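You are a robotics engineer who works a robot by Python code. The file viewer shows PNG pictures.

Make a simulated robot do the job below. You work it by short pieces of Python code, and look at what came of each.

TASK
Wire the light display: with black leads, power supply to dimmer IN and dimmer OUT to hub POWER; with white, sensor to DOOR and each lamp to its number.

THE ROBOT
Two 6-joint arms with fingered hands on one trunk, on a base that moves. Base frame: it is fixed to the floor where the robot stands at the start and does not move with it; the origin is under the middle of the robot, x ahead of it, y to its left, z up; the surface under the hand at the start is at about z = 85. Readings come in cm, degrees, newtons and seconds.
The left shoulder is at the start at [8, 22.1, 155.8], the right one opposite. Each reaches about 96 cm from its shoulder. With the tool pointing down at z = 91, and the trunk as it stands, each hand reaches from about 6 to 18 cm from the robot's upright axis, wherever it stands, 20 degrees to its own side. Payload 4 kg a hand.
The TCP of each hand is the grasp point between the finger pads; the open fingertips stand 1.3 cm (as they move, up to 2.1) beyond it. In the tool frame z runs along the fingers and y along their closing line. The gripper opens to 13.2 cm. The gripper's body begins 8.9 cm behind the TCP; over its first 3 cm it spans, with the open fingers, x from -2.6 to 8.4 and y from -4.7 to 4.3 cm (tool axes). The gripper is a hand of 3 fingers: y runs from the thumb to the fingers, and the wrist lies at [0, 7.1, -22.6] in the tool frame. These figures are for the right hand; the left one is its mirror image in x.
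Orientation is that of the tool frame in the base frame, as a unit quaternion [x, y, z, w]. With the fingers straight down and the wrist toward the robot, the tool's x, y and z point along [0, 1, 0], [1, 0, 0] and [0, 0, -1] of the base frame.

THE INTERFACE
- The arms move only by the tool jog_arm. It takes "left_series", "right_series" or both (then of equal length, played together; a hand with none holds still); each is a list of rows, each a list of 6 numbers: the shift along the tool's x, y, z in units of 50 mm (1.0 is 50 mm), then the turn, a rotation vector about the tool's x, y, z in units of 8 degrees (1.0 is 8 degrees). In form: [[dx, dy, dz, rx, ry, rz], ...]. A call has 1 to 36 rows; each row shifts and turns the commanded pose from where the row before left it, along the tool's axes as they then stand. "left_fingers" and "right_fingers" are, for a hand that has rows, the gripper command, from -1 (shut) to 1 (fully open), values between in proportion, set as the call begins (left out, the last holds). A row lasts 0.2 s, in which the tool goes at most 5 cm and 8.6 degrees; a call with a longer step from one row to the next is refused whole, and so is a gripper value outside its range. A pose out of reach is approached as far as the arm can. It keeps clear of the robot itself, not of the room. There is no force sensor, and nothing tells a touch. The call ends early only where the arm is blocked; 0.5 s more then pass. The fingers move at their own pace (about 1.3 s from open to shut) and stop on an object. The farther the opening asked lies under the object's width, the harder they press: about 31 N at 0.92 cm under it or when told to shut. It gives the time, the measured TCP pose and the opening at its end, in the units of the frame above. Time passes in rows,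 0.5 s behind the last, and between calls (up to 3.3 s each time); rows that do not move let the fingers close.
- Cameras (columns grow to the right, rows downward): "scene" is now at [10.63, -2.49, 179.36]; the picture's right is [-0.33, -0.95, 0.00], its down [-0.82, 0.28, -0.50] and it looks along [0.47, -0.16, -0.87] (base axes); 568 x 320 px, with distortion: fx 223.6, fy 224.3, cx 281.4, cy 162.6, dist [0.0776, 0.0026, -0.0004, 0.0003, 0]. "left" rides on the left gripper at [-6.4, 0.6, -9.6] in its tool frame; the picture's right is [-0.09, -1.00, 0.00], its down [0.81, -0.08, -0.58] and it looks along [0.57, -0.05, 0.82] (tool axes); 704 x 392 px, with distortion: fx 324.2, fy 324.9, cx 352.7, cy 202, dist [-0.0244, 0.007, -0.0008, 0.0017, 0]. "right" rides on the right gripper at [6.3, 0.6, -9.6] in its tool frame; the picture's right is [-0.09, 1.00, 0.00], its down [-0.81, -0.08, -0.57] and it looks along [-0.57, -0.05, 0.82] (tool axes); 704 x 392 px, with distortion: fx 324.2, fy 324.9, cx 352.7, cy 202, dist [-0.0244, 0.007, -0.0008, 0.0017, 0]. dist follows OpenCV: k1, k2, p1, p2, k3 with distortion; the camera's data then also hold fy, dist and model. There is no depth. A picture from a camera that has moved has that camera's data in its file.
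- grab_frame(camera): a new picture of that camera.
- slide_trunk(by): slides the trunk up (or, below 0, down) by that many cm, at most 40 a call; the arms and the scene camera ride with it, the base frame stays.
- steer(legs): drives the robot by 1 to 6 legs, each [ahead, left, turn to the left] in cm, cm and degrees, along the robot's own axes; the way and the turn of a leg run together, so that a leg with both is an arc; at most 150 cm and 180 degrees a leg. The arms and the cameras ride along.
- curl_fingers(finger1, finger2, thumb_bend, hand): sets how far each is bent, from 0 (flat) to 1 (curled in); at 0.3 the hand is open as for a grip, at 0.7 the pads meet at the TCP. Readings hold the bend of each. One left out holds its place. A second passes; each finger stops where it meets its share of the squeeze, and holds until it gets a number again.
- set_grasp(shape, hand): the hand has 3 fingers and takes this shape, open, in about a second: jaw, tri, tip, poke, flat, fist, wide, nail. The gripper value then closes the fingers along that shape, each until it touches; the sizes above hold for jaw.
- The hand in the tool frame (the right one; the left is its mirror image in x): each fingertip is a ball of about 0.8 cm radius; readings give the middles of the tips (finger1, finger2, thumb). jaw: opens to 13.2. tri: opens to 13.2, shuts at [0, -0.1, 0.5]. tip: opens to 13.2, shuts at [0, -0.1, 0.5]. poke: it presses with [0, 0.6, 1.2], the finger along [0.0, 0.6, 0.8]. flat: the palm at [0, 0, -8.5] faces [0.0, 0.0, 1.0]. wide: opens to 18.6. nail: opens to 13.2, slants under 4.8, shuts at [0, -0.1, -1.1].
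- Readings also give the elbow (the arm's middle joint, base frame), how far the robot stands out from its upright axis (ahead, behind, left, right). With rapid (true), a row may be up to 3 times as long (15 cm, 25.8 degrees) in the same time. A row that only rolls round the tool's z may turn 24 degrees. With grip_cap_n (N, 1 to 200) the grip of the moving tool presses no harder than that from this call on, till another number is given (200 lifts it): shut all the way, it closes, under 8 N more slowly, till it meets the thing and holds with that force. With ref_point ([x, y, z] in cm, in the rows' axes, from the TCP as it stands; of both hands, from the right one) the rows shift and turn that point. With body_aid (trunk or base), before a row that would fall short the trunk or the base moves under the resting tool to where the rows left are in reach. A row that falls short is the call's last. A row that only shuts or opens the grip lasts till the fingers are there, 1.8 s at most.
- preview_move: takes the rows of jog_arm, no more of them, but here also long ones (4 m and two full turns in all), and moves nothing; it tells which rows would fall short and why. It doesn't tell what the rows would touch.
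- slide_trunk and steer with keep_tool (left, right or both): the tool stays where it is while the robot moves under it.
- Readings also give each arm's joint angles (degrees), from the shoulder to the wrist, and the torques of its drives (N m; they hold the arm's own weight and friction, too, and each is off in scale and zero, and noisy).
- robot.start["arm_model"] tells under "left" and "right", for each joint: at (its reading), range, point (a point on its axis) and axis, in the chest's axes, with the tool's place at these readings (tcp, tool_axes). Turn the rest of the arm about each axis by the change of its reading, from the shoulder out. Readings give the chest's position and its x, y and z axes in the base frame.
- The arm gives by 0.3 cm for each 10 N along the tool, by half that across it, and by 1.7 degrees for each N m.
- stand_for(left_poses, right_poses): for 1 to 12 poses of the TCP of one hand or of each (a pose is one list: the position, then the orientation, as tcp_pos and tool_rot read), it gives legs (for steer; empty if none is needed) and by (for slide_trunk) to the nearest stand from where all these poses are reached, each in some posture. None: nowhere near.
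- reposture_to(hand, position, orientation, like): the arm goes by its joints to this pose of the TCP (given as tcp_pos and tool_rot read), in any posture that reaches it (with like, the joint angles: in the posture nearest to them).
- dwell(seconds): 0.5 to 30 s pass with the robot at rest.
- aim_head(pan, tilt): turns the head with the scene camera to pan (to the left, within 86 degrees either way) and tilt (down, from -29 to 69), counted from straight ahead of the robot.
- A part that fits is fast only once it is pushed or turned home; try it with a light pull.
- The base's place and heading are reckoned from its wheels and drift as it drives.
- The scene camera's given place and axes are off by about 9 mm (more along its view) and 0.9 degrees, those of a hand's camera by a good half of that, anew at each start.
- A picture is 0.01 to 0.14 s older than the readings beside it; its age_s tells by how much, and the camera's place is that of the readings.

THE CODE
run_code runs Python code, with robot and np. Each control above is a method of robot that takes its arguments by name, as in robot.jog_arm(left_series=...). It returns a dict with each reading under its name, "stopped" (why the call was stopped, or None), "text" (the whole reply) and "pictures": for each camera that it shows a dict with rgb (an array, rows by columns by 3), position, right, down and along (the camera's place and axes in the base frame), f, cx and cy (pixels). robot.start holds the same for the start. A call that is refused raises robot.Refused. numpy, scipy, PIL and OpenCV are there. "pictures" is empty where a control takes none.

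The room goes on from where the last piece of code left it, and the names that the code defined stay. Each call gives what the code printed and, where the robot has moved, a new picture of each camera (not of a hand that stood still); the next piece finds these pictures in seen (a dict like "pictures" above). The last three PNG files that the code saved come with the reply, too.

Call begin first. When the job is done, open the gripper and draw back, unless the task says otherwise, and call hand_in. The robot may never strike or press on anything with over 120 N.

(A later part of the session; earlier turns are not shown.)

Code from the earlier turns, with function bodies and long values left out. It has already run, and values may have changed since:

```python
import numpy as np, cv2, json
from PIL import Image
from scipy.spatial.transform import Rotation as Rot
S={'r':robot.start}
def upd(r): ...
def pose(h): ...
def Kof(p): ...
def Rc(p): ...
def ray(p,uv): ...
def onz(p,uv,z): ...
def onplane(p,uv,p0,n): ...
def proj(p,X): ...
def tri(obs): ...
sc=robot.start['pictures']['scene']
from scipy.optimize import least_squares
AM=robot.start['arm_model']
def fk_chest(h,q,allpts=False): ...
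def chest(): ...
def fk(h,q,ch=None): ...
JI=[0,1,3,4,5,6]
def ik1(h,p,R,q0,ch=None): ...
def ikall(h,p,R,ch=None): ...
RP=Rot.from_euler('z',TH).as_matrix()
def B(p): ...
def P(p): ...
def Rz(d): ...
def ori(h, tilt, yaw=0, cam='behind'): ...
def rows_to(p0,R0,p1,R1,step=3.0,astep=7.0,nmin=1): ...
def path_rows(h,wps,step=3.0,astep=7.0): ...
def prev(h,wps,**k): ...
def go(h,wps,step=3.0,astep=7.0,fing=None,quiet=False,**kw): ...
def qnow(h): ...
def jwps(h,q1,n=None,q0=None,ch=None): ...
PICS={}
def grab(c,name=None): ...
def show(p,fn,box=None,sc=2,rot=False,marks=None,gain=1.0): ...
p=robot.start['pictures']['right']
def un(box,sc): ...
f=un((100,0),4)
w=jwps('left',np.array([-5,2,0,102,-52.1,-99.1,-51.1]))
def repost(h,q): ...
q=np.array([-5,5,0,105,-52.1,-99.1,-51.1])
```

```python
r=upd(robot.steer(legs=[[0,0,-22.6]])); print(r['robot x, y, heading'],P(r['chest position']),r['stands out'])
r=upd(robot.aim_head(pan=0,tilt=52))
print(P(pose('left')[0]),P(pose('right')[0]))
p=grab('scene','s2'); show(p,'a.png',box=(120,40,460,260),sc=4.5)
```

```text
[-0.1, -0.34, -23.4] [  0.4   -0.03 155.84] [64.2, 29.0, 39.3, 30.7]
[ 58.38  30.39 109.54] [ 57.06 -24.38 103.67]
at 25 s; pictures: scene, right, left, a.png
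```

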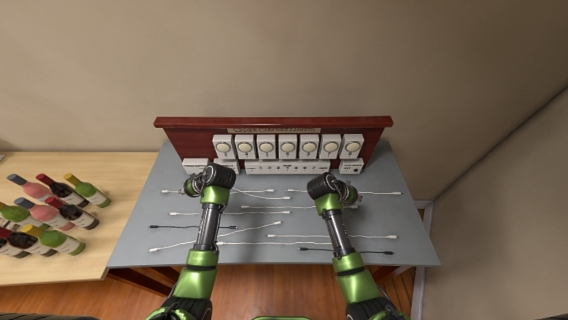

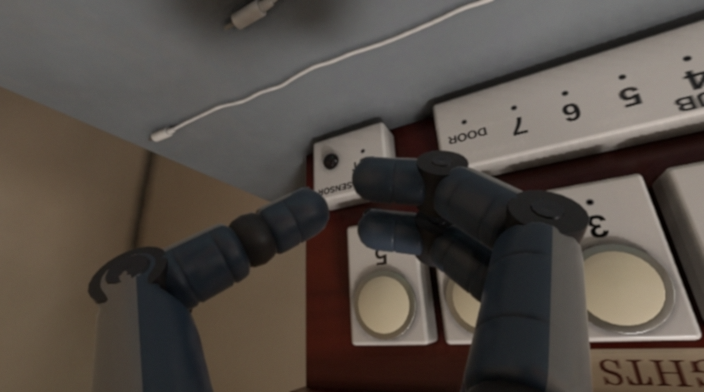

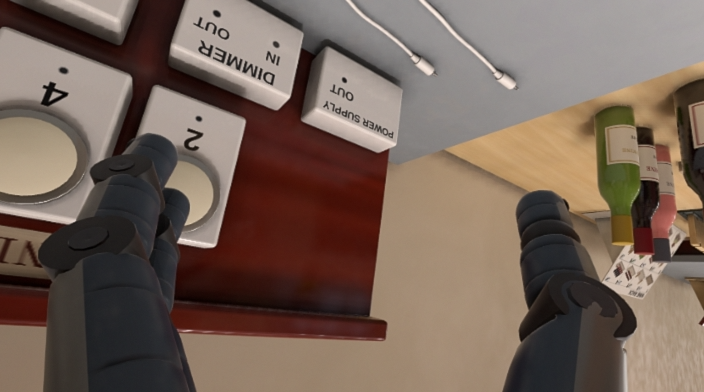

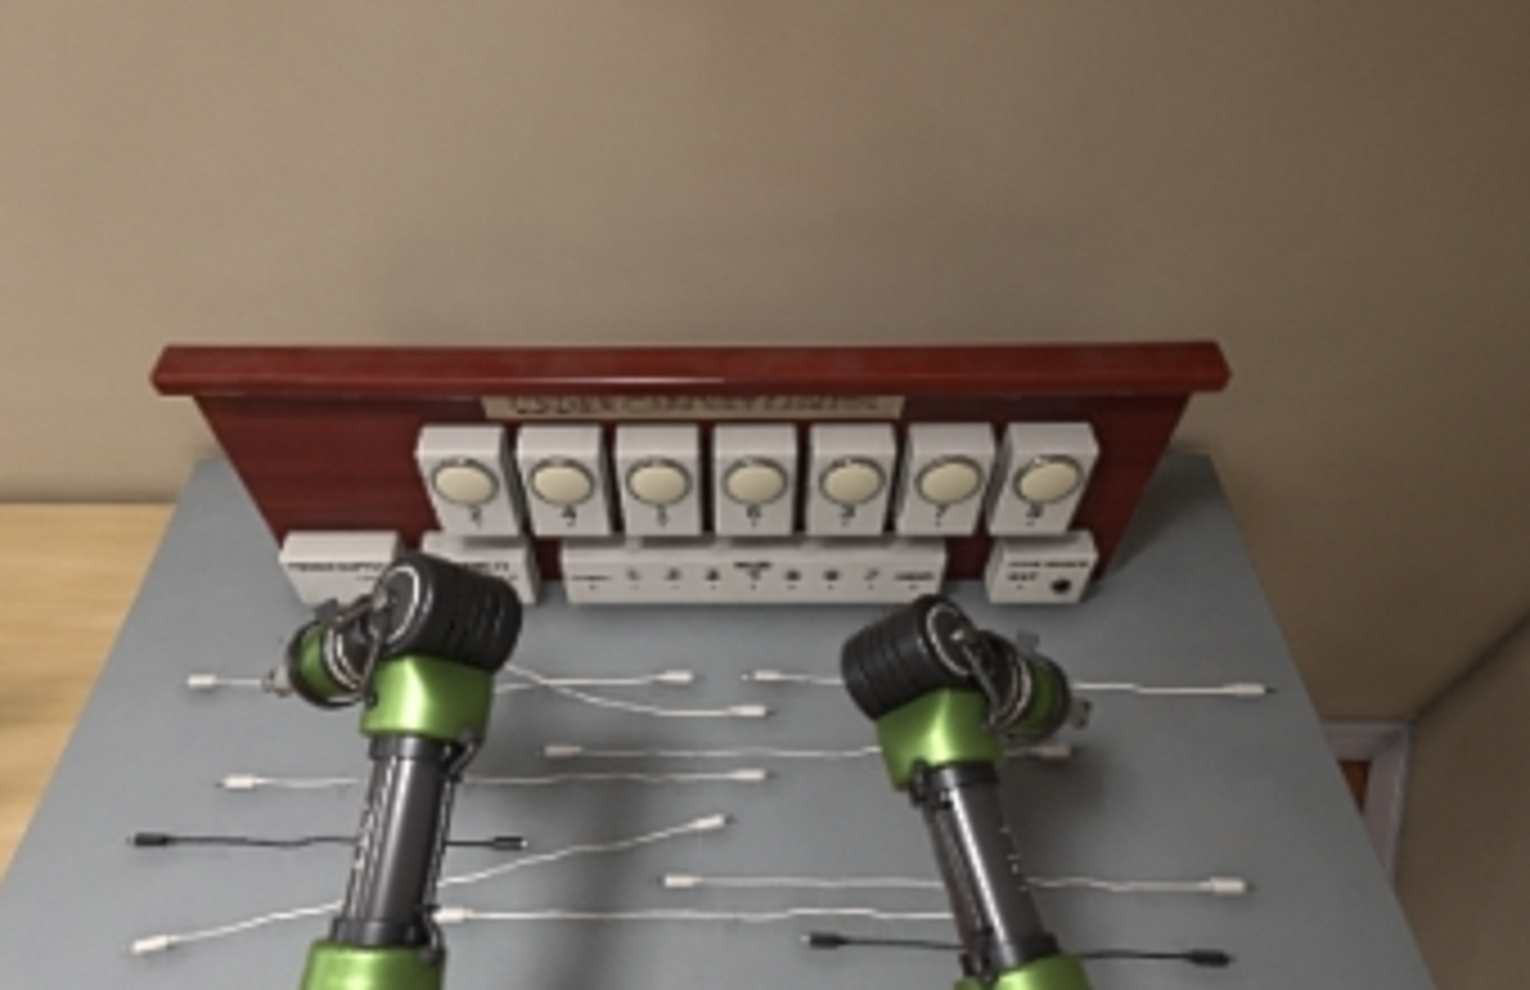

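```python
def rodr(a,t):
    K=np.array([[0,-a[2],a[1]],[a[2],0,-a[0]],[-a[1],a[0],0]]); return np.eye(3)+np.sin(t)*K+(1-np.cos(t))*K@K
MOD={}
for h in ('left','right'):
    m=AM[h]; T=np.array(m['tool_axes'],float).T; u,s,vt=np.linalg.svd(T)
    ax=np.array(m['axis'],float)[JI]; ax/=np.linalg.norm(ax,axis=1,keepdims=True)
    MOD[h]=dict(ax=ax,pt=np.array(m['point'],float)[JI],at=np.array(m['at'],float)[JI],T=u@vt,tcp=np.array(m['tcp'],float),rg=np.array(m['range'],float)[JI])
def fkJ(h,x,ch):
    m=MOD[h]; R=ch[1].copy(); t=ch[0].copy(); A=[];Pt=[]
    for i in range(6):
        A.append(R@m['ax'][i]);Pt.append(R@m['pt'][i]+t)
        Ri=rodr(m['ax'][i],np.radians(x[i]-m['at'][i])); t=R@(m['pt'][i]-Ri@m['pt'][i])+t; R=R@Ri
    p=R@m['tcp']+t; A=np.array(A);Pt=np.array(Pt)
    return p,R@m['T'],np.vstack([np.cross(A,p-Pt).T,20*A.T]),Pt
def logR(M):
    v=np.array([M[2,1]-M[1,2],M[0,2]-M[2,0],M[1,0]-M[0,1]])/2; s=np.linalg.norm(v); c=(np.trace(M)-1)/2
    return v*(np.arctan2(s,c)/s) if s>1e-9 else v
def ikn(h,p,R,q0,ch=None,it=40):
    ch=ch or chest(); x=np.array(q0,float)[JI]
    for k in range(it):
        pp,RR,J,_=fkJ(h,x,ch); e=np.r_[p-pp,20*logR(R@RR.T)]
        if np.linalg.norm(e)<2e-3: break
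        d=np.degrees(np.linalg.solve(J.T@J+0.5*np.eye(6),J.T@e)); d*=min(1,20/np.abs(d).max()); x=x+d
    q=np.zeros(7);q[JI]=x
    return q,np.linalg.norm(e)
def margin(h,q):
    rg=MOD[h]['rg'].copy(); rg[2,0]=22; x=q[JI]
    return min((x-rg[:,0]).min(),(rg[:,1]-x).min())
def ikall(h,p,R,ch=None):
    out=[]
    for r5,r6,r7 in ((-90,-60,-90),(90,-60,90),(0,-60,0),(0,-50,160),(90,60,0),(-90,60,0)):
        q,e=ikn(h,p,R,[0,20,0,70,r5,r6,r7],ch)
        if e>0.05: continue
        for fl in (0,1):
            qq=q.copy()
            if fl: qq[4]+=180;qq[5]*=-1;qq[6]+=180
            qq=(qq+180)%360-180
            if margin(h,qq)>0 and not any(np.abs(qq-o).max()<3 for o in out): out.append(qq)
    return out
def check(h,wps,q0=None,ch=None,start=None):
    q=qnow(h) if q0 is None else q0; p0,R0=start or pose(h); mm=99;jump=0;emax=0;m6=999
    for p1,R1 in wps:
        p1=np.array(p1,float);R1=R0 if R1 is None else R1
        rv=Rot.from_matrix(R0.T@R1).as_rotvec(); n=int(max(1,np.ceil(np.linalg.norm(p1-p0)/3),np.ceil(np.degrees(np.linalg.norm(rv))/7)))
        for s in np.linspace(0,1,n+1)[1:]:
            qn,e=ikn(h,p0+(p1-p0)*s,R0@Rot.from_rotvec(rv*s).as_matrix(),q,ch)
            jump=max(jump,np.abs(qn-q).max());q=qn;mm=min(mm,margin(h,q));emax=max(emax,e);m6=min(m6,abs(q[5]))
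        p0,R0=p1,R1
    return dict(margin=round(mm,1),jump=round(jump,1),err=round(emax,2),minq6=round(m6),q=np.round(q))
def W(h,p,tilt,yaw=0,cam='behind'): return (B(p),RP@ori(h,tilt,yaw,cam))
print(qnow('right'))
for a in (((62,-24,104),35,0),((68,-24,98),35,0),((68,-32,96),45,-10),((66,-10,100),40,15),((66,-5,96),40,-15),((68,0,104),45,0)):
    print(a,check('right',[W('right',*a)]))
```

```text
[-13.8   4.7   0.   97.5 -52.  -99.  -51.1]
((62, -24, 104), 35, 0) {'margin': np.float64(21.5), 'jump': np.float64(5.5), 'err': np.float64(0.0), 'minq6': 78, 'q': array([ -8.,   6.,   0.,  96., -45., -78., -70.])}
((68, -24, 98), 35, 0) {'margin': np.float64(22.2), 'jump': np.float64(6.4), 'err': np.float64(0.0), 'minq6': 68, 'q': array([ -7.,  15.,   0.,  74., -48., -68., -60.])}
((68, -32, 96), 45, -10) {'margin': np.float64(22.5), 'jump': np.float64(6.6), 'err': np.float64(0.0), 'minq6': 60, 'q': array([ -1.,  14.,   0.,  68., -57., -60., -43.])}
((66, -10, 100), 40, 15) {'margin': np.float64(21.1), 'jump': np.float64(6.2), 'err': np.float64(0.0), 'minq6': 65, 'q': array([-20.,  11.,   0.,  81., -48., -65., -60.])}
((66, -5, 96), 40, -15) {'margin': np.float64(16.6), 'jump': np.float64(9.8), 'err': np.float64(0.0), 'minq6': 89, 'q': array([-32.,  29.,   0.,  47., -53., -89., -22.])}
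((68, 0, 104), 45, 0) {'margin': np.float64(17.0), 'jump': np.float64(5.0), 'err': np.float64(0.0), 'minq6': 85, 'q': array([-34.,  24.,   0.,  66., -57., -85., -37.])}
at 25 s; pictures: none, as the robot has not moved
```

```python
upd(robot.set_grasp(shape='jaw',hand='right'))
SUR=[]
for i,a in enumerate((((62,-24,104),35,0),((68,-24,98),35,0),((68,-32,96),45,-10),((66,-10,100),40,15),((66,-5,96),40,-15),((68,0,104),45,0))):
    go('right',[W('right',*a)]); SUR.append(('right',grab('right')))
ims=[show(p,None,sc=1,gain=1.3) for h,p in SUR]
Image.fromarray(np.vstack([np.hstack(ims[i:i+2]) for i in (0,2,4)])).save('a.png')
print([ (P(p['state']['chest position']),p['age_s']) for h,p in SUR])
```

```text
right at P [ 62.2  -24.09 104.14] err [ 0.2  -0.09  0.14] ang 0.2 w 13.24 q [-8.0, 5.3, 0.0, 97.3, -45.2, -77.6, -69.7]
right at P [ 67.74 -23.85  97.99] err [-0.26  0.15 -0.01] ang 0.2 w 13.24 q [-7.3, 14.2, 0.0, 75.5, -47.9, -68.4, -60.5]
right at P [ 67.92 -32.12  96.02] err [-0.08 -0.12  0.02] ang 0.2 w 13.24 q [-0.5, 13.2, 0.0, 69.6, -56.2, -60.8, -43.8]
right at P [ 66.27 -10.03 100.08] err [ 0.27 -0.03  0.08] ang 0.5 w 13.24 q [-20.6, 10.9, 0.0, 81.5, -48.7, -65.9, -59.6]
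right at P [66.09 -5.01 95.97] err [ 0.09 -0.01 -0.03] ang 0.1 w 13.24 q [-31.8, 27.9, 0.0, 49.5, -53.2, -89.2, -22.2]
right at P [ 67.88  -0.02 104.11] err [-0.12 -0.02  0.11] ang 0.0 w 13.24 q [-34.3, 23.5, 0.0, 68.1, -56.9, -85.3, -37.6]
[(array([  0.35,   0.01, 155.8 ]), 0.04), (array([  0.4 ,   0.01, 155.8 ]), 0.038), (array([  0.39,  -0.  , 155.8 ]), 0.016), (array([  0.38,   0.03, 155.8 ]), 0.023), (array([  0.44,   0.21, 155.85]), 0.014), (array([  0.4 ,   0.19, 155.85]), 0.041)]
at 36 s; pictures: scene, right, a.png
```

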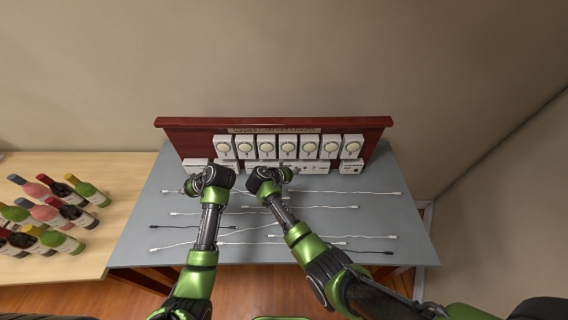

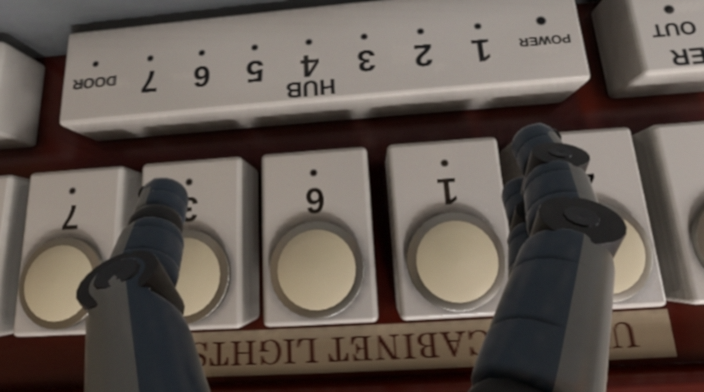

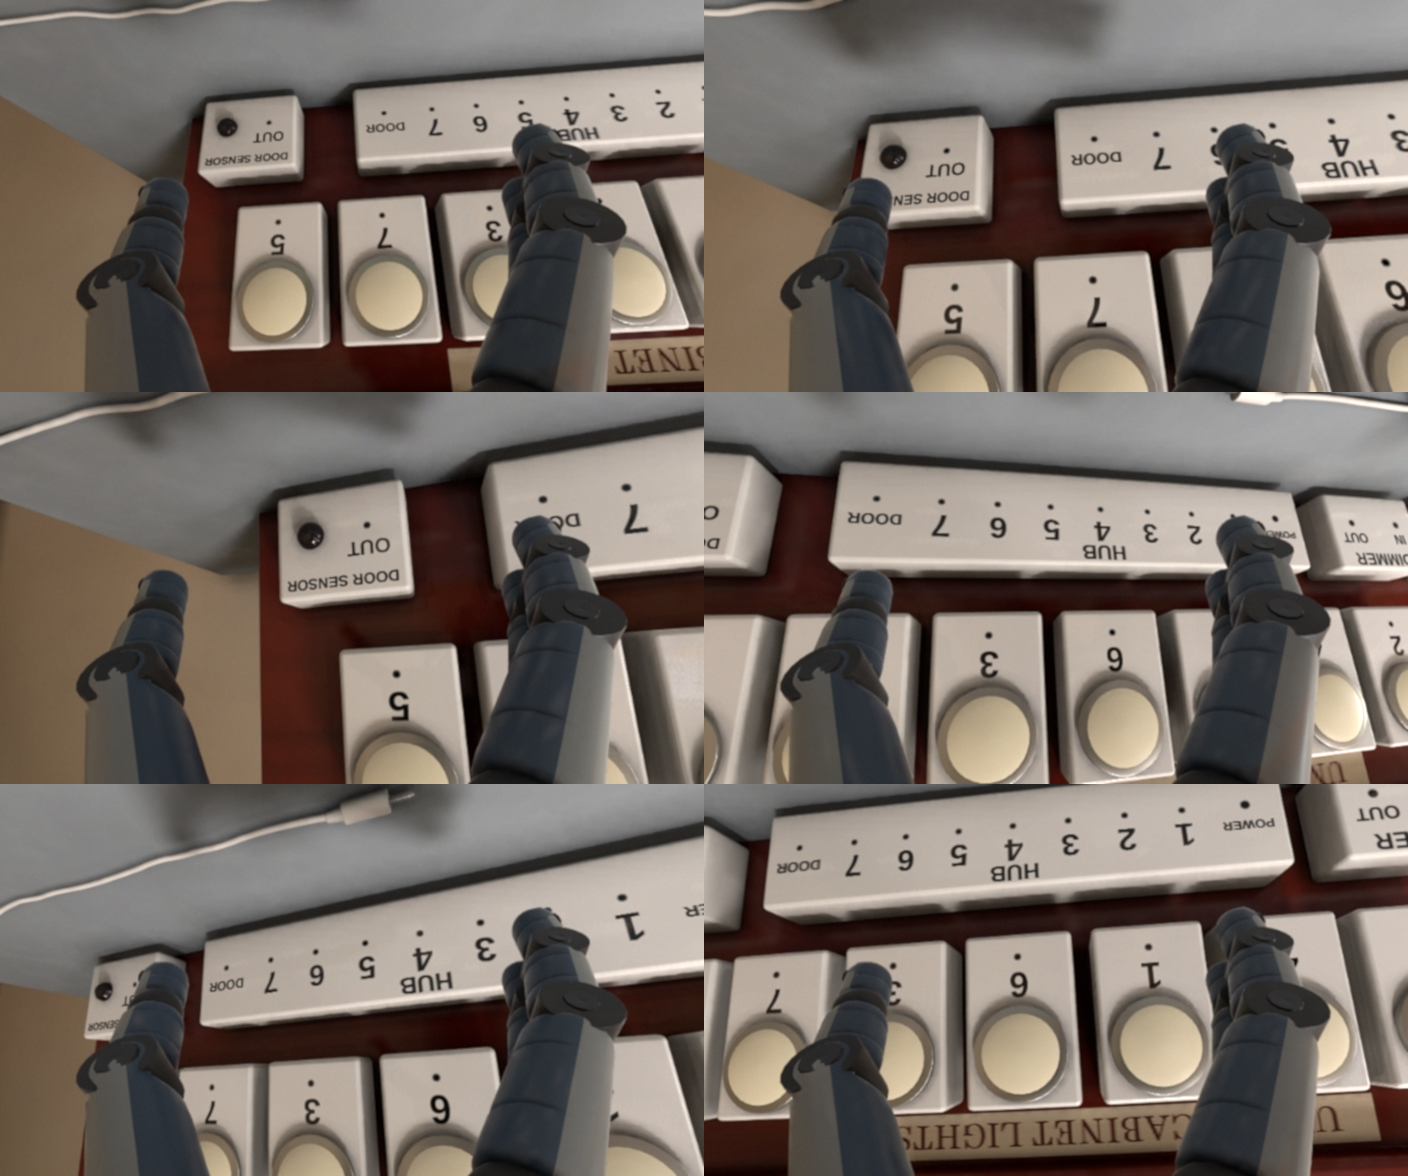

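```python
go('right',[W('right',(62,-25,104),35,0)])
for i,a in enumerate((((62,28,104),35,0),((68,26,98),35,0),((68,36,96),45,10),((66,14,100),40,-15),((66,12,96),40,15),((68,6,104),45,0))):
    c=check('left',[W('left',*a)]); 
    if c['margin']<3: print('skip',c); continue
    go('left',[W('left',*a)]); SUR.append(('left',grab('left')))
ims=[show(p,None,sc=1,gain=1.1) for h,p in SUR[6:]]
Image.fromarray(np.vstack([np.hstack(ims[i:i+2]) for i in (0,2,4)])).save('a.png')
```

```text
right at P [ 62.06 -25.07 103.63] err [ 0.06 -0.07 -0.37] ang 0.6 w 13.24 q [-6.3, 4.9, 0.0, 97.3, -44.2, -76.1, -70.8]
left at P [ 61.98  28.04 104.01] err [-0.02  0.04  0.01] ang 0.1 w 13.18 q [-0.7, 4.0, 0.0, 98.9, -43.0, -74.2, -74.1]
left at P [68.03 26.15 97.93] err [ 0.03  0.15 -0.07] ang 0.3 w 13.18 q [-3.0, 13.5, 0.0, 76.4, -47.1, -66.6, -62.6]
left at P [67.96 35.91 96.01] err [-0.04 -0.09  0.01] ang 0.5 w 13.18 q [6.3, 12.1, 0.0, 71.0, -54.4, -56.3, -47.8]
left at P [66.07 14.03 99.88] err [ 0.07  0.03 -0.12] ang 0.3 w 13.18 q [-14.3, 7.7, 0.0, 85.3, -46.8, -62.7, -63.8]
left at P [65.95 11.93 95.97] err [-0.05 -0.07 -0.03] ang 0.6 w 13.18 q [-24.0, 19.9, 0.0, 62.0, -54.8, -86.7, -29.3]
left at P [ 68.12   5.94 103.86] err [ 0.12 -0.06 -0.14] ang 0.3 w 13.18 q [-27.1, 17.7, 0.0, 76.6, -55.9, -82.2, -43.0]
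at 48 s; pictures: scene, right, left, a.png
```

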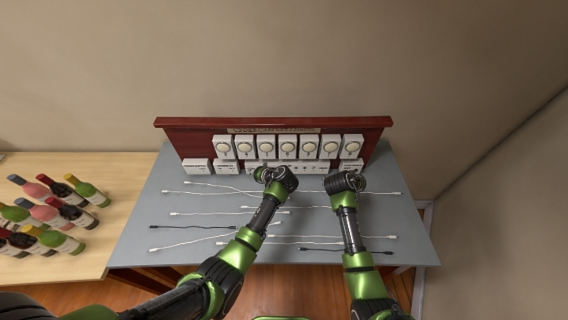

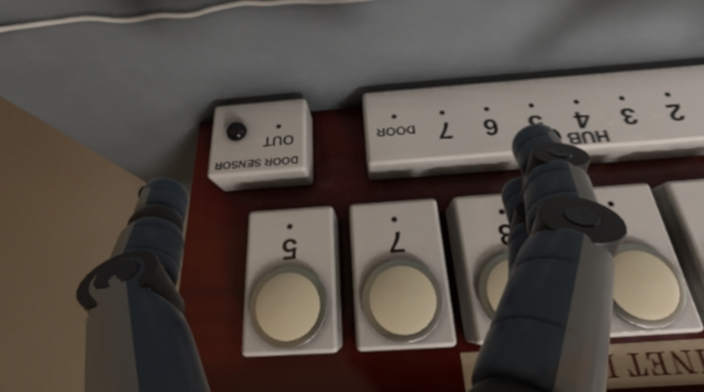

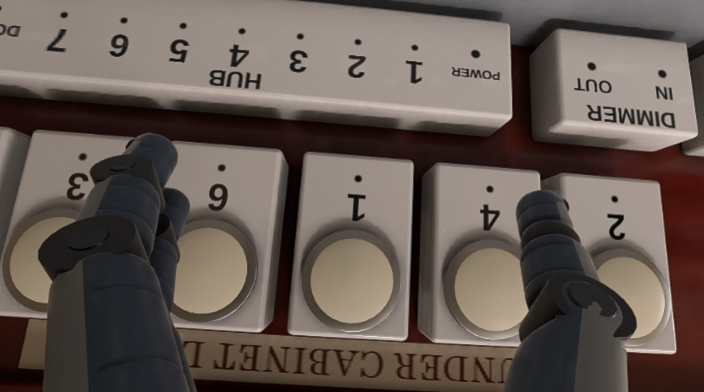

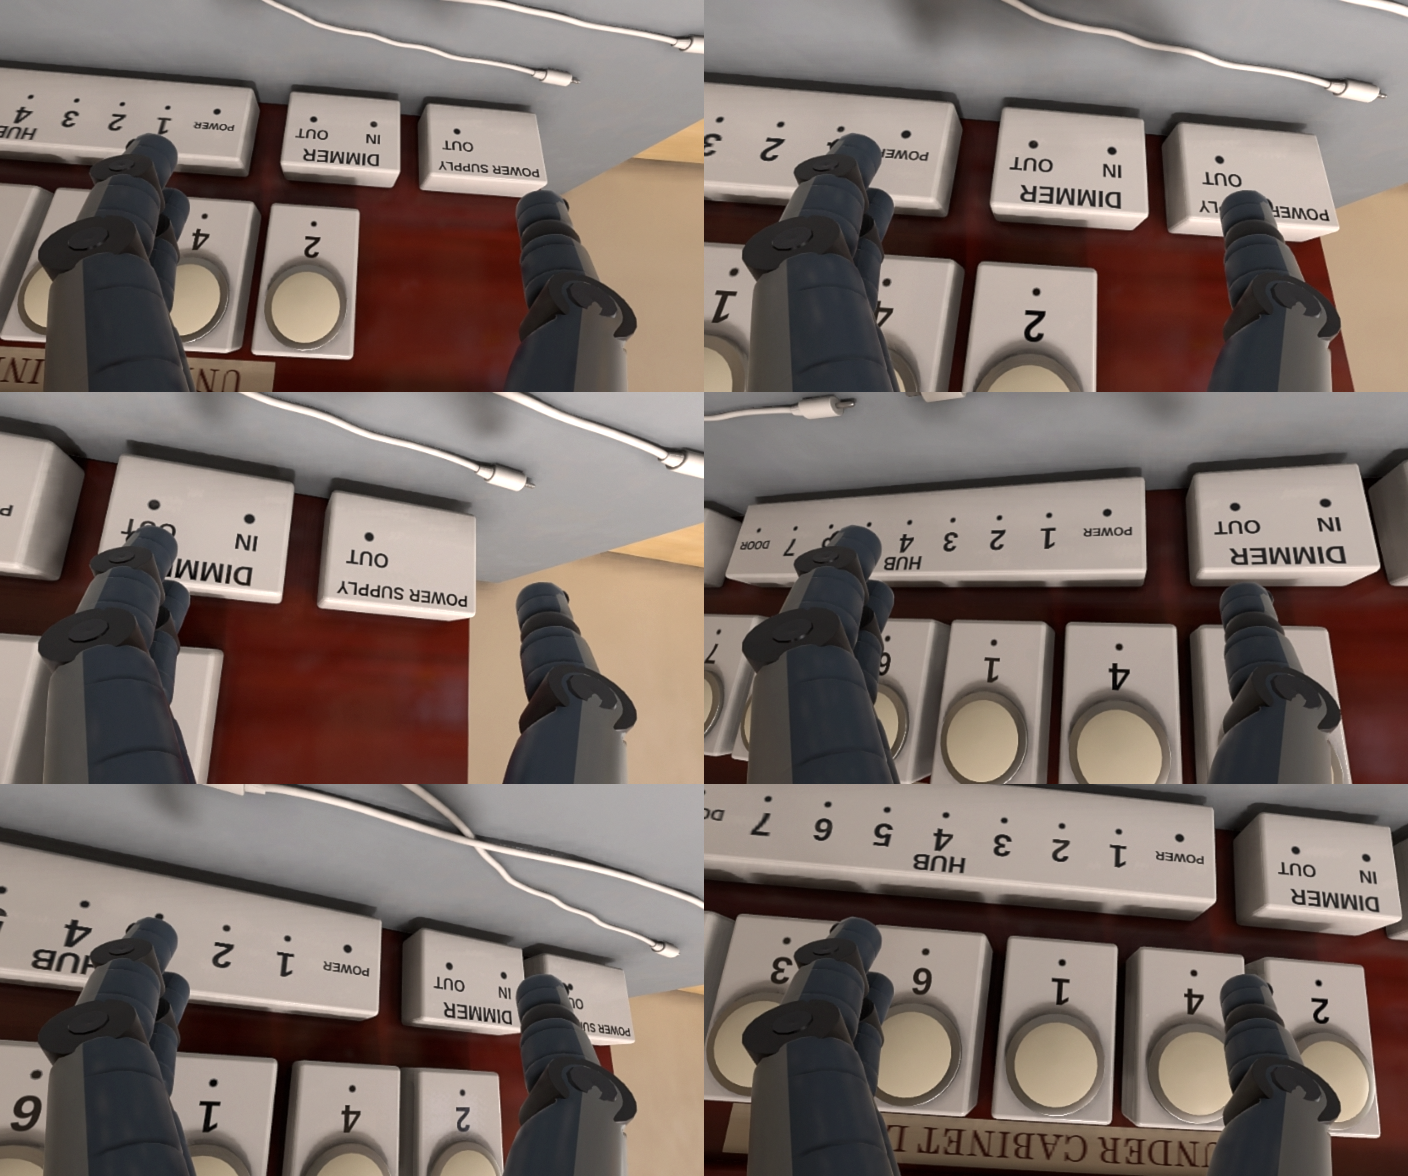

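```python
def gray(p): return p['rgb'].astype(float).mean(2)
def blob(p,uv,r=7,search=3):
    g=gray(p); x,y=int(round(uv[0])),int(round(uv[1])); H,Wd=g.shape
    if x<r+search or y<r+search or x>=Wd-r-search or y>=H-r-search: return None
    gs=cv2.GaussianBlur(g,(0,0),1.5); w=gs[y-search:y+search+1,x-search:x+search+1]
    j,i=np.unravel_index(w.argmin(),w.shape); x+=i-search;y+=j-search
    w=g[y-r:y+r+1,x-r:x+r+1]; bg=np.percentile(w,80); d=np.clip((bg-w)/(bg-w.min()+1e-6),0,1)
    n,lab=cv2.connectedComponents((d>0.3).astype(np.uint8)); m=lab==lab[r,r]
    if m[0].any() or m[-1].any() or m[:,0].any() or m[:,-1].any(): return None
    wt=np.where(m,np.minimum(d,0.8)-0.3,0); yy,xx=np.mgrid[-r:r+1,-r:r+1]
    return np.array([x+(wt*xx).sum()/wt.sum(),y+(wt*yy).sum()/wt.sum()])
lab=[
 dict(S=(269,122),HD=(384,113),H7=(432,109),H6=(476,106),H5=(521,102),H4=(566,99),H3=(612,96),H2=(657,92),L5=(278,222),L7=(382,215),L3=(490,208)),
 dict(S=(946,150),HD=(1094,139),H7=(1156,134),H5=(1272,125),H4=(1331,121),H3=(1391,116),L5=(955,287),L7=(1092,280),L6=(1385,262)),
 dict(S=(367,524),HD=(543,499),H7=(626,488),L5=(396,674)),
 dict(HD=(877,498),H7=(942,502),H6=(998,504),H5=(1050,507),H4=(1100,509),H3=(1147,512),H2=(1191,514),HP=(1275,518),DO=(1352,522),DI=(1395,524),L3=(989,635),L6=(1112,632),L2=(1391,625)),
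 dict(HD=(226,968),H7=(271,960),H6=(316,952),H5=(365,943),H4=(419,933),H3=(480,922),H1=(622,897),L7=(211,1087),L3=(311,1083),L6=(436,1077)),
 dict(HD=(799,848),H7=(854,842),H6=(906,837),H5=(958,832),H4=(1012,826),H3=(1068,821),H2=(1124,815),H1=(1181,810),HP=(1245,804),L7=(776,975),L6=(1017,956),L1=(1148,947)),
 dict(H4=(30,97),H3=(76,101),H2=(122,104),H1=(167,108),HP=(217,112),DO=(316,120),DI=(373,124),PS=(457,131),L4=(205,216),L2=(314,223)),
 dict(H2=(781,125),HP=(906,134),DO=(1033,144),DI=(1112,151),PS=(1220,160),L1=(734,272),L4=(881,282),L2=(1036,292)),
 dict(DO=(154,504),DI=(249,518),PS=(369,536)),
 dict(HD=(758,530),H7=(795,528),H4=(909,522),H3=(952,520),H2=(999,518),H1=(1049,516),HP=(1107,513),DO=(1235,507),DI=(1325,503),L1=(993,643),L4=(1119,646)),
 dict(H2=(226,928),H1=(288,939),HP=(347,949),DO=(449,966),DI=(503,975),L6=(36,1074),L1=(213,1083),L4=(352,1089),L2=(461,1093)),
 dict(H7=(768,799),H6=(828,804),H5=(887,810),H4=(946,815),H3=(1004,821),H2=(1062,826),H1=(1119,832),HP=(1179,838),DO=(1296,850),DI=(1366,857),L3=(787,941),L6=(926,952),L1=(1062,963),L4=(1194,973),L2=(1319,983))]
OBS=[]
for i,l in enumerate(lab):
    for k,(x,y) in l.items():
        b=blob(SUR[i][1],(x%704,y%392),r=8)
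        if b is None: print('miss',i,k)
        else: OBS.append((i,k,b))
names=sorted({k for _,k,_ in OBS})
X0={k:tri([(SUR[i][1],b) for i,kk,b in OBS if kk==k])[0] for k in names}
def tpose(h,p): 
    s=p['state']; return np.array(s[h+'_tcp_pos'],float),Rot.from_quat(s[h+'_tool_rot']).as_matrix()
MNT={}
for h in ('right','left'):
    L=[]
    for hh,p in SUR:
        if hh==h:
            t,R=tpose(h,p); L.append(np.r_[R.T@(p['position']-t),Rot.from_matrix(R.T@Rc(p)).as_rotvec(degrees=True)])
    L=np.array(L); print(h,L.mean(0),L.std(0)); MNT[h]=(L.mean(0)[:3],Rot.from_rotvec(L.mean(0)[3:],degrees=True).as_matrix())
for k in names: print(k,P(X0[k]))
```

```text
right [  6.39   0.64  -9.49 -26.54 -29.07  92.05] [0.07 0.05 0.08 0.1  0.09 0.08]
left [ -6.32   0.53  -9.61 -26.5   29.16 -91.96] [0.08 0.05 0.05 0.07 0.08 0.06]
DI [79.22 30.97 89.59]
DO [79.24 24.89 89.6 ]
H1 [79.74 10.3  89.25]
H2 [79.61  5.83 89.32]
H3 [79.62  1.21 89.17]
H4 [79.57 -3.25 89.19]
H5 [79.57 -7.66 89.06]
H6 [ 79.48 -12.08  89.08]
H7 [ 79.46 -16.55  89.17]
HD [ 79.33 -21.35  89.12]
HP [79.49 15.24 89.41]
L1 [ 79.32   6.65 100.41]
L2 [ 79.3   25.98 100.36]
L3 [ 79.58 -12.84  99.88]
L4 [ 78.82  16.39 100.55]
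L5 [ 79.33 -32.    99.71]
L6 [ 79.79  -3.18 100.03]
L7 [ 79.26 -22.48  99.7 ]
PS [78.53 39.24 90.  ]
S [ 79.29 -33.22  89.02]
at 48 s; pictures: none, as the robot has not moved
```

```python
MNT0=dict(MNT)
def toolest(h,p):
    # best tool pose: mean of reading and the one implied by the camera data
    t,R=tpose(h,p); R2=Rc(p)@MNT0[h][1].T; Rm=R@Rot.from_rotvec(logR(R.T@R2)*0.6).as_matrix()
    t2=p['position']-Rm@MNT0[h][0]
    return (t+t2)/2,Rm
def camat(p,t,R,m):
    q=dict(p); C=R@m[1]; q.update(position=t+R@m[0],right=C[:,0],down=C[:,1],along=C[:,2]); return q
def fastproj(p,pos,C,X):
    Xc=(np.array(X).reshape(-1,3)-pos)@C; x=Xc[:,0]/Xc[:,2];y=Xc[:,1]/Xc[:,2];r2=x*x+y*y;k1,k2,p1,p2,k3=p['dist']
    f=1+k1*r2+k2*r2*r2
    return np.c_[p['f']*(x*f+2*p1*x*y+p2*(r2+2*x*x))+p['cx'],p['fy']*(y*f+p1*(r2+2*y*y)+2*p2*x*y)+p['cy']]
def bundle(SUR,OBS,X0):
    names=sorted(X0);TE=[toolest(h,p) for h,p in SUR];n=len(SUR)
    byi={i:([names.index(k) for j,k,b in OBS if j==i],np.array([b for j,k,b in OBS if j==i])) for i in range(n)}
    def unpack(x):
        M={h:(MNT0[h][0]+x[6*j:6*j+3],MNT0[h][1]@Rot.from_rotvec(x[6*j+3:6*j+6],degrees=True).as_matrix()) for j,h in enumerate(('right','left'))}
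        return M,x[12:12+6*n].reshape(n,6),x[12+6*n:].reshape(-1,3)
    def res(x):
        M,D,X=unpack(x);out=[x[:12]/np.tile([.35]*3+[.4]*3,2),(D/np.array([.04]*3+[.08]*3)).ravel()]
        for i,(h,p) in enumerate(SUR):
            t=TE[i][0]+D[i,:3];R=TE[i][1]@Rot.from_rotvec(D[i,3:],degrees=True).as_matrix()
            out.append(((fastproj(p,t+R@M[h][0],R@M[h][1],X[byi[i][0]])-byi[i][1])/0.25).ravel())
        return np.concatenate(out)
    s=least_squares(res,np.r_[np.zeros(12+6*n),np.array([X0[k] for k in names]).ravel()],loss='soft_l1')
    M,D,X=unpack(s.x); cov=np.linalg.inv(s.jac.T@s.jac)
    print('px rms',np.sqrt((s.fun[12+6*n:]**2).mean())*.25,'mount',s.x[:12],'sd',np.sqrt(np.diag(cov))[:12]); print('D rms',np.sqrt((D**2).mean(0)))
    return M,dict(zip(names,X))
MNT,HOLE=bundle(SUR,OBS,X0)
for k in sorted(names,key=lambda k:(HOLE[k][2]>95,-P(HOLE[k])[1])): print(k,P(HOLE[k]))
```

```text
px rms 0.0348310778187371 mount [ 0.55  0.56 -1.12 -0.2   0.2  -0.42 -0.57 -0.03 -0.32  0.21 -0.31  0.21] sd [0.17 0.09 0.19 0.14 0.09 0.08 0.17 0.09 0.18 0.14 0.1  0.08]
D rms [0.02 0.03 0.03 0.03 0.02 0.03]
PS [78.15 39.19 89.72]
DI [78.2  30.73 89.68]
DO [78.21 24.75 89.68]
HP [78.23 15.26 89.66]
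H1 [78.23 10.47 89.66]
H2 [78.24  6.07 89.65]
H3 [78.25  1.68 89.65]
H4 [78.27 -2.72 89.64]
H5 [78.28 -7.12 89.64]
H6 [ 78.29 -11.51  89.63]
H7 [ 78.3  -15.91  89.62]
HD [ 78.29 -20.71  89.62]
S [ 78.36 -32.53  89.58]
L2 [ 78.22  25.74 100.36]
L4 [ 78.23  16.25 100.35]
L1 [ 78.25   6.76 100.34]
L6 [ 78.28  -2.73 100.34]
L3 [ 78.29 -12.22 100.33]
L7 [ 78.32 -21.73 100.32]
L5 [ 78.35 -31.23 100.3 ]
at 48 s; pictures: none, as the robot has not moved
```

```python
def cal(h,p,M=None):
    t,R=toolest(h,p); q=camat(p,t,R,(M or MNT)[h]); q['t']=t;q['R']=R;q['h']=h; return q
def toolcam(h,p,M=None): return camat(p,np.zeros(3),np.eye(3),(M or MNT)[h])
def circles(p,a,X,rad,sc,box=(0,0),col=(255,0,0)):
    for x in np.array(X).reshape(-1,3):
        d=x-p['position'];L=np.linalg.norm(d);d/=L;e1=np.cross(d,[.3,.5,.7]);e1/=np.linalg.norm(e1);e2=np.cross(d,e1)
        th=np.linspace(0,6.283,40)[:,None]; uv=(proj(p,x+rad*(np.cos(th)*e1+np.sin(th)*e2))-box[:2]+.5)*sc-.5
        cv2.polylines(a,[np.round(uv*16).astype(np.int32)],True,col,1,cv2.LINE_AA,4)
out=[]
for h,p,box in (('right',PICS['tri'],(200,90,560,290)),('right',PICS['nail'],(200,90,560,290))):
    a=show(p,None,box=box,sc=3.5,gain=2)
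    circles(toolcam(h,p),a,p['state'][h+'_fingertips'],0.8,3.5,box,(255,0,0)); circles(toolcam(h,p,MNT0),a,p['state'][h+'_fingertips'],0.8,3.5,box,(0,255,0)); out.append(a)
Image.fromarray(np.vstack(out)).save('a.png')
out=[]
for h,p in (SUR[0],SUR[6]):
    a=show(p,None,sc=2,gain=1.7)
    circles(toolcam(h,p),a,p['state'][h+'_fingertips'],0.8,2,(0,0),(255,0,0)); circles(toolcam(h,p,MNT0),a,p['state'][h+'_fingertips'],0.8,2,(0,0),(0,255,0)); out.append(a[160:600])
Image.fromarray(np.vstack(out)).save('b.png')
```

```text
at 48 s; pictures: a.png, b.png
```

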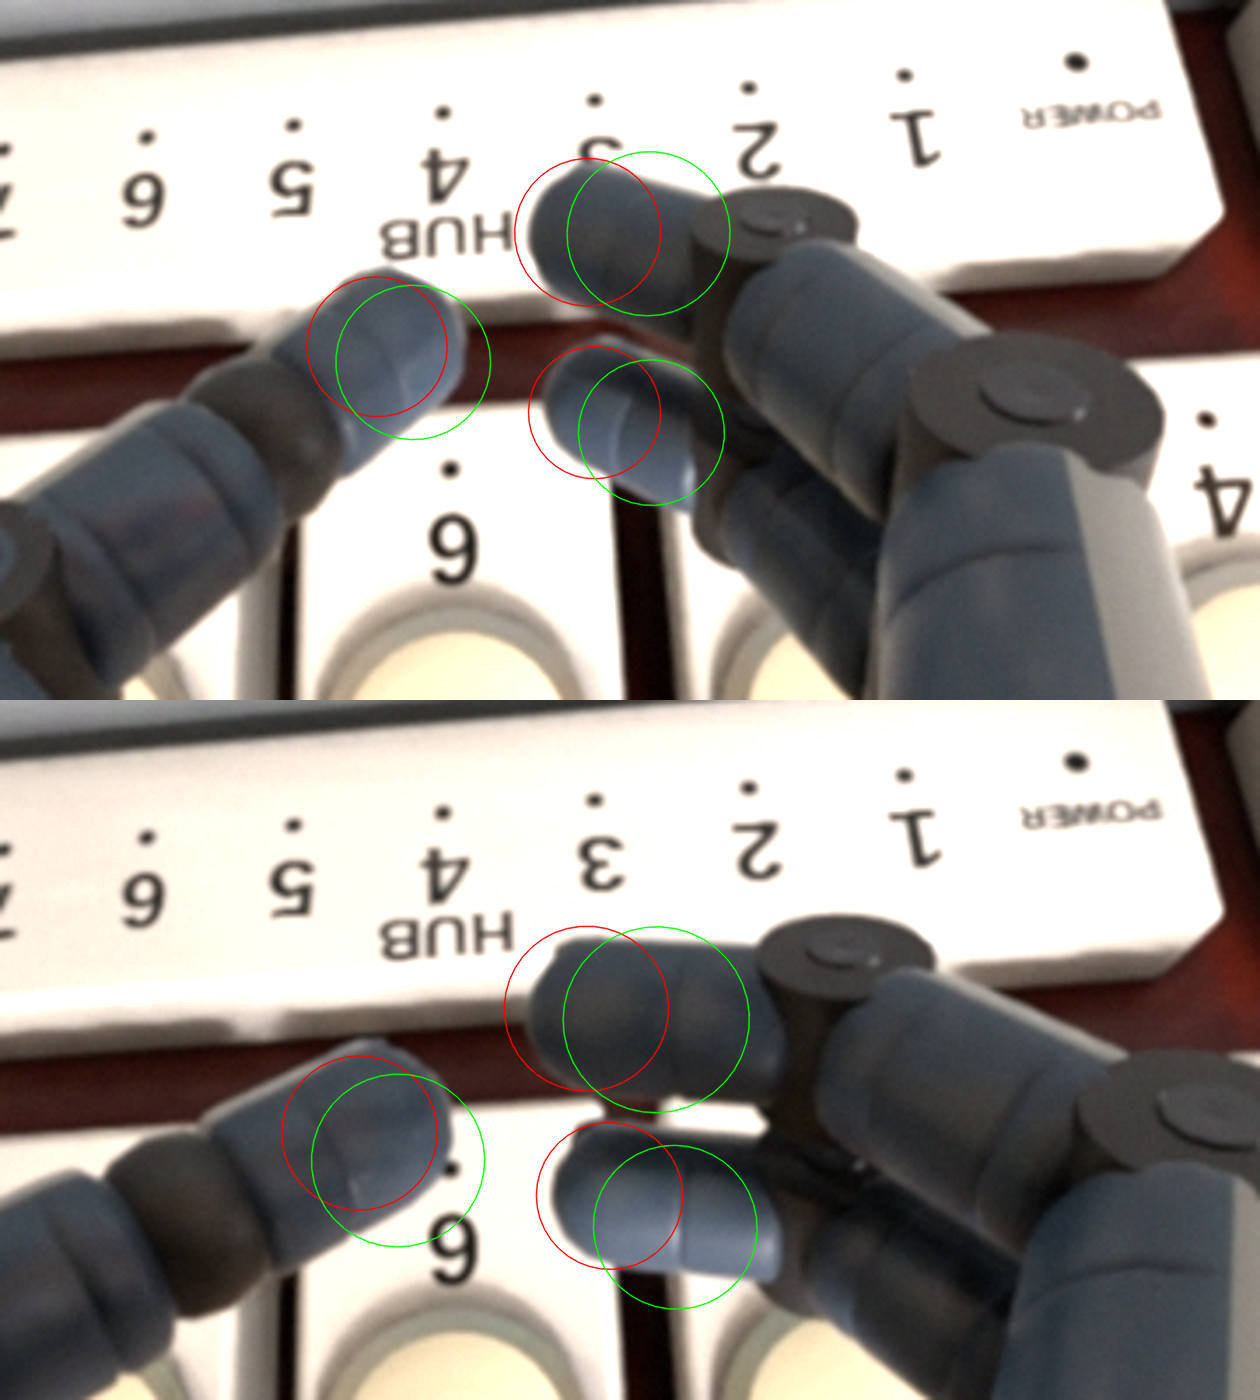

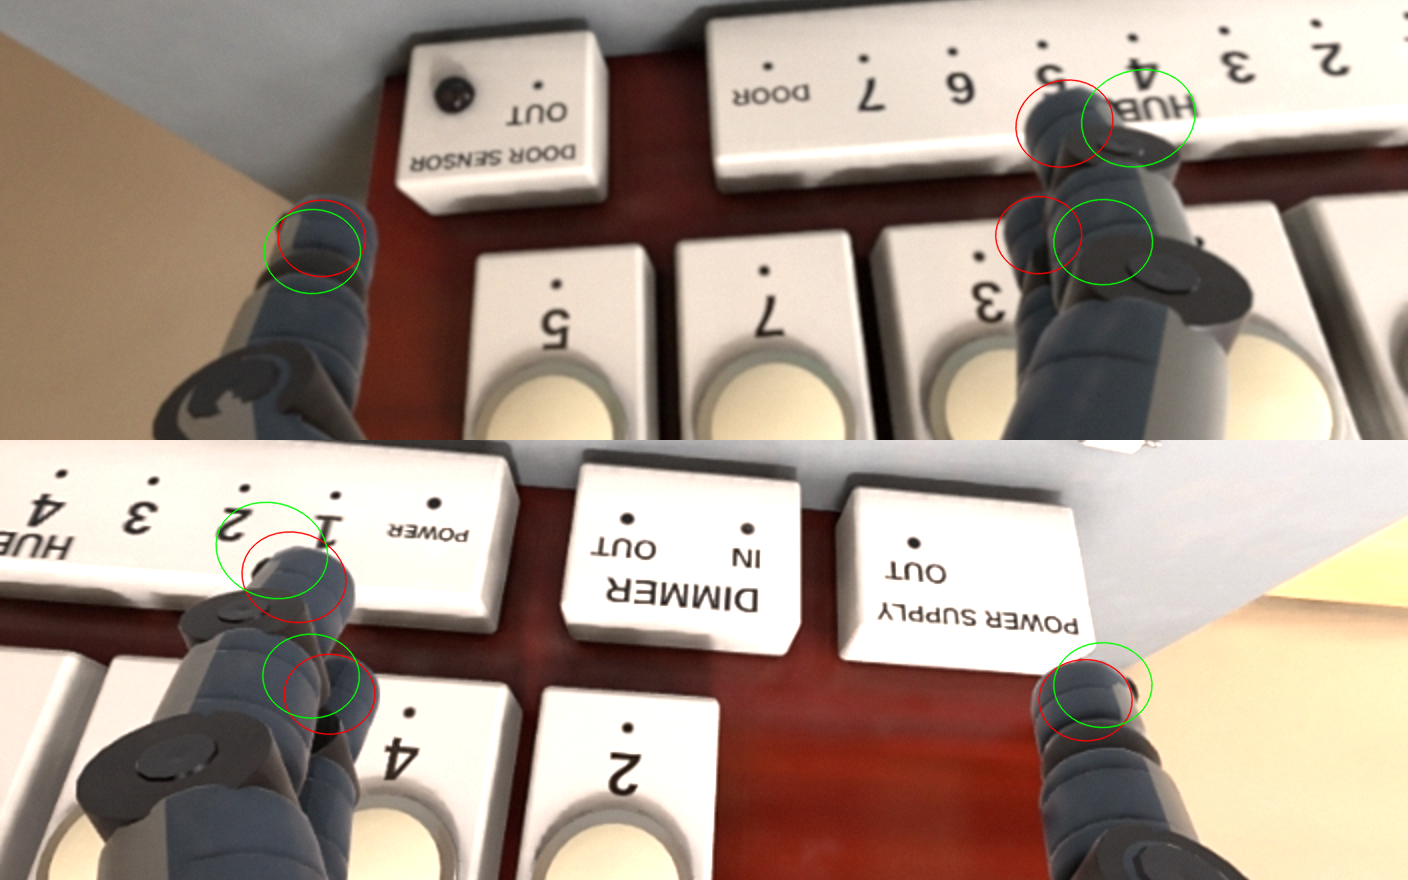

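```python
wl=[W('left',(60,15,104),40,-40),W('left',(58,8,102),45,-90)]
print(check('left',wl)); wr=[W('right',(60,-18,98),15,0)]; print(check('right',wr))
go('left',wl); upd(robot.set_grasp(shape='nail',hand='right')); go('right',wr,fing=-0.83)
upd(robot.jog_arm(right_series=[[0]*6]*3))
p=cal('left',grab('left','side1')); t,R=pose('right')
a=show(p,None,sc=2,gain=1.3); circles(p,a,t+np.array(S['r']['right_fingertips'])@R.T,0.8,2); Image.fromarray(a[::-1,::-1]).save('a.png')
```

```text
{'margin': np.float64(-6.5), 'jump': np.float64(14.0), 'err': np.float64(0.0), 'minq6': 45, 'q': array([   3.,    7.,    0.,   87.,   44.,  -55., -179.])}
{'margin': np.float64(23.9), 'jump': np.float64(5.3), 'err': np.float64(0.0), 'minq6': 80, 'q': array([-14.,  15.,   0.,  79., -42., -91., -73.])}
left at P [ 58.09   8.91 102.52] err [0.09 0.91 0.52] ang 4.9 w 13.18 q [3.5, 4.9, 0.0, 91.2, 39.8, -53.7, -172.6]
right at P [ 59.97 -18.    98.14] err [-0.03  0.    0.14] ang 0.3 w 4.3 q [-14.6, 14.6, 0.0, 81.0, -42.6, -92.2, -73.4]
at 55 s; pictures: scene, right, left, a.png
```

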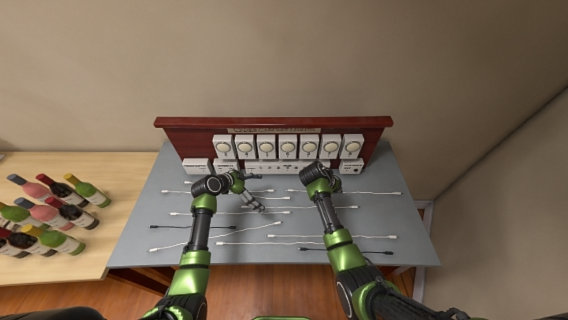

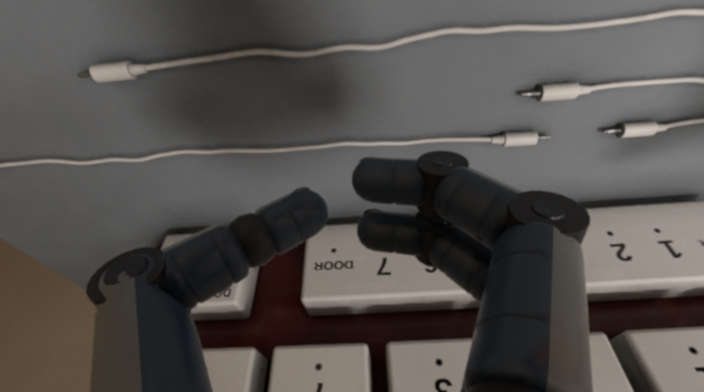

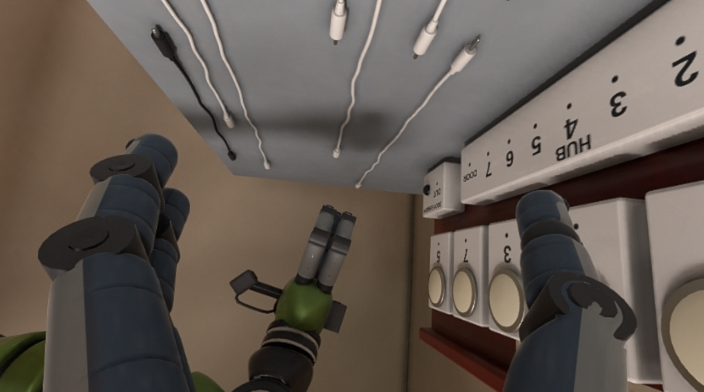

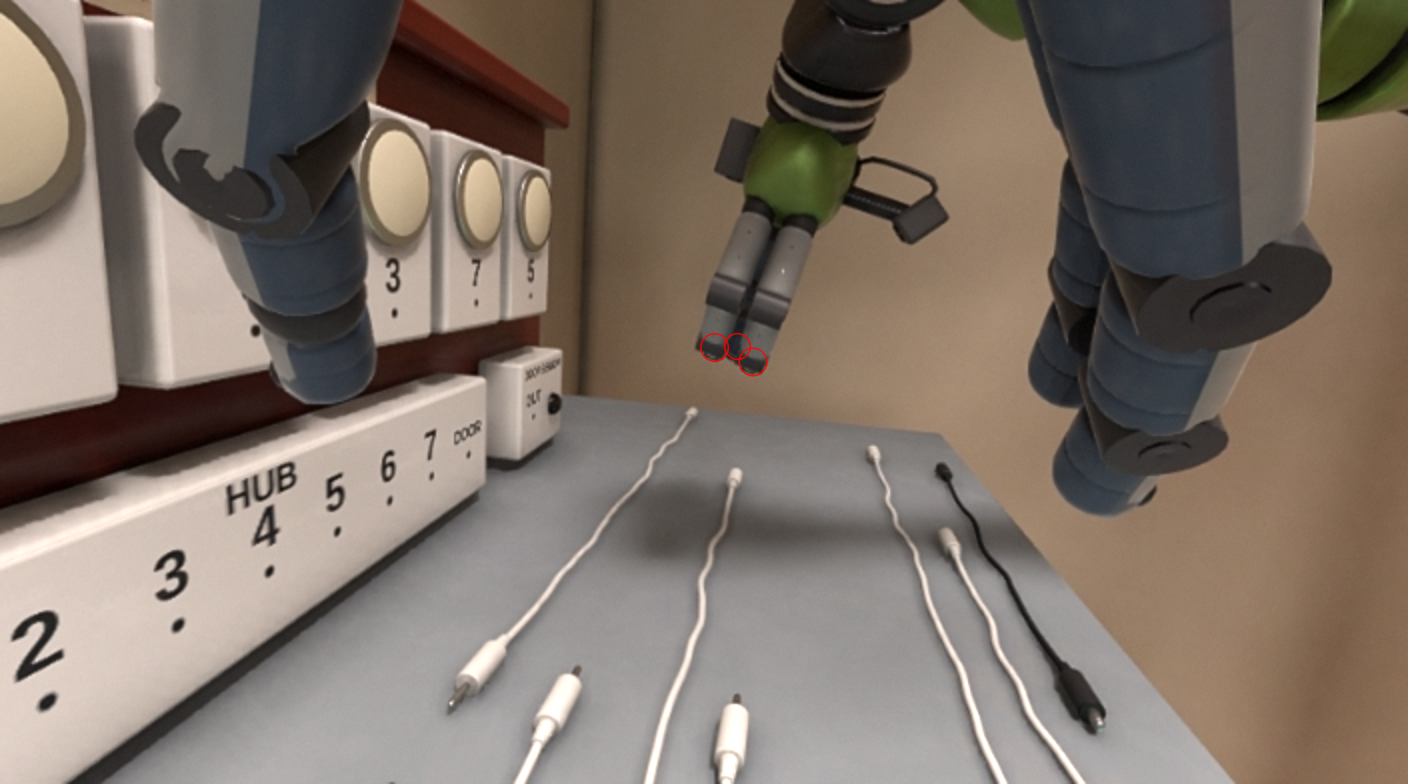

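```python
p=cal('left',PICS['side1']); t,R=pose('right')
fr=lambda x,y:((1407-x+.5)/2-.5,(783-y+.5)/2-.5)
for n,q,yy in (('tipL',(697,350),3),('knuckleL',(706,300),5),('baseL',(745,205),3),('palmL',(742,180),0),('boxL0',(714,172),0),('boxL1',(732,118),0),('ring',(768,100),4),('wrist',(783,35),6),('cam',(948,218),0),('cam2',(908,243),0),('tipR',(768,372),3)):
    X=onplane(p,fr(*q),t+R[:,1]*yy,R[:,1])[0]; print(n,R.T@(X-t))
s2=PICS['s2']; f=un((120,40),4.5)
print('ledge R front top',P(tri([(p,fr(568,105)),(s2,f(1230,370))])[0]),'front bottom',P(tri([(p,fr(568,127)),(s2,f(1226,388))])[0]))
print('lamp dome', P(onplane(p,fr(551,210),B([0,-31.2,0]),B([0,1,0]))))
a=show(p,'a.png',box=(200,150,420,392),sc=5,rot=True,gain=1.5)
```

```text
tipL [-1.89  3.   -0.89]
knuckleL [-2.11  5.   -3.9 ]
baseL [-2.    3.   -9.16]
palmL [ -2.94   0.   -10.57]
boxL0 [ -4.63  -0.   -10.48]
boxL1 [ -4.63  -0.   -13.6 ]
ring [ -2.54   4.   -14.33]
wrist [ -2.62   6.   -16.84]
cam [  8.7    0.   -12.29]
cam2 [  7.16   0.   -10.31]
tipR [ 2.25  3.   -1.11]
ledge R front top [ 80.44 -45.58 118.38] front bottom [ 80.45 -46.03 116.3 ]
lamp dome [[ 76.59 -31.2  107.41]]
at 55 s; pictures: a.png
```

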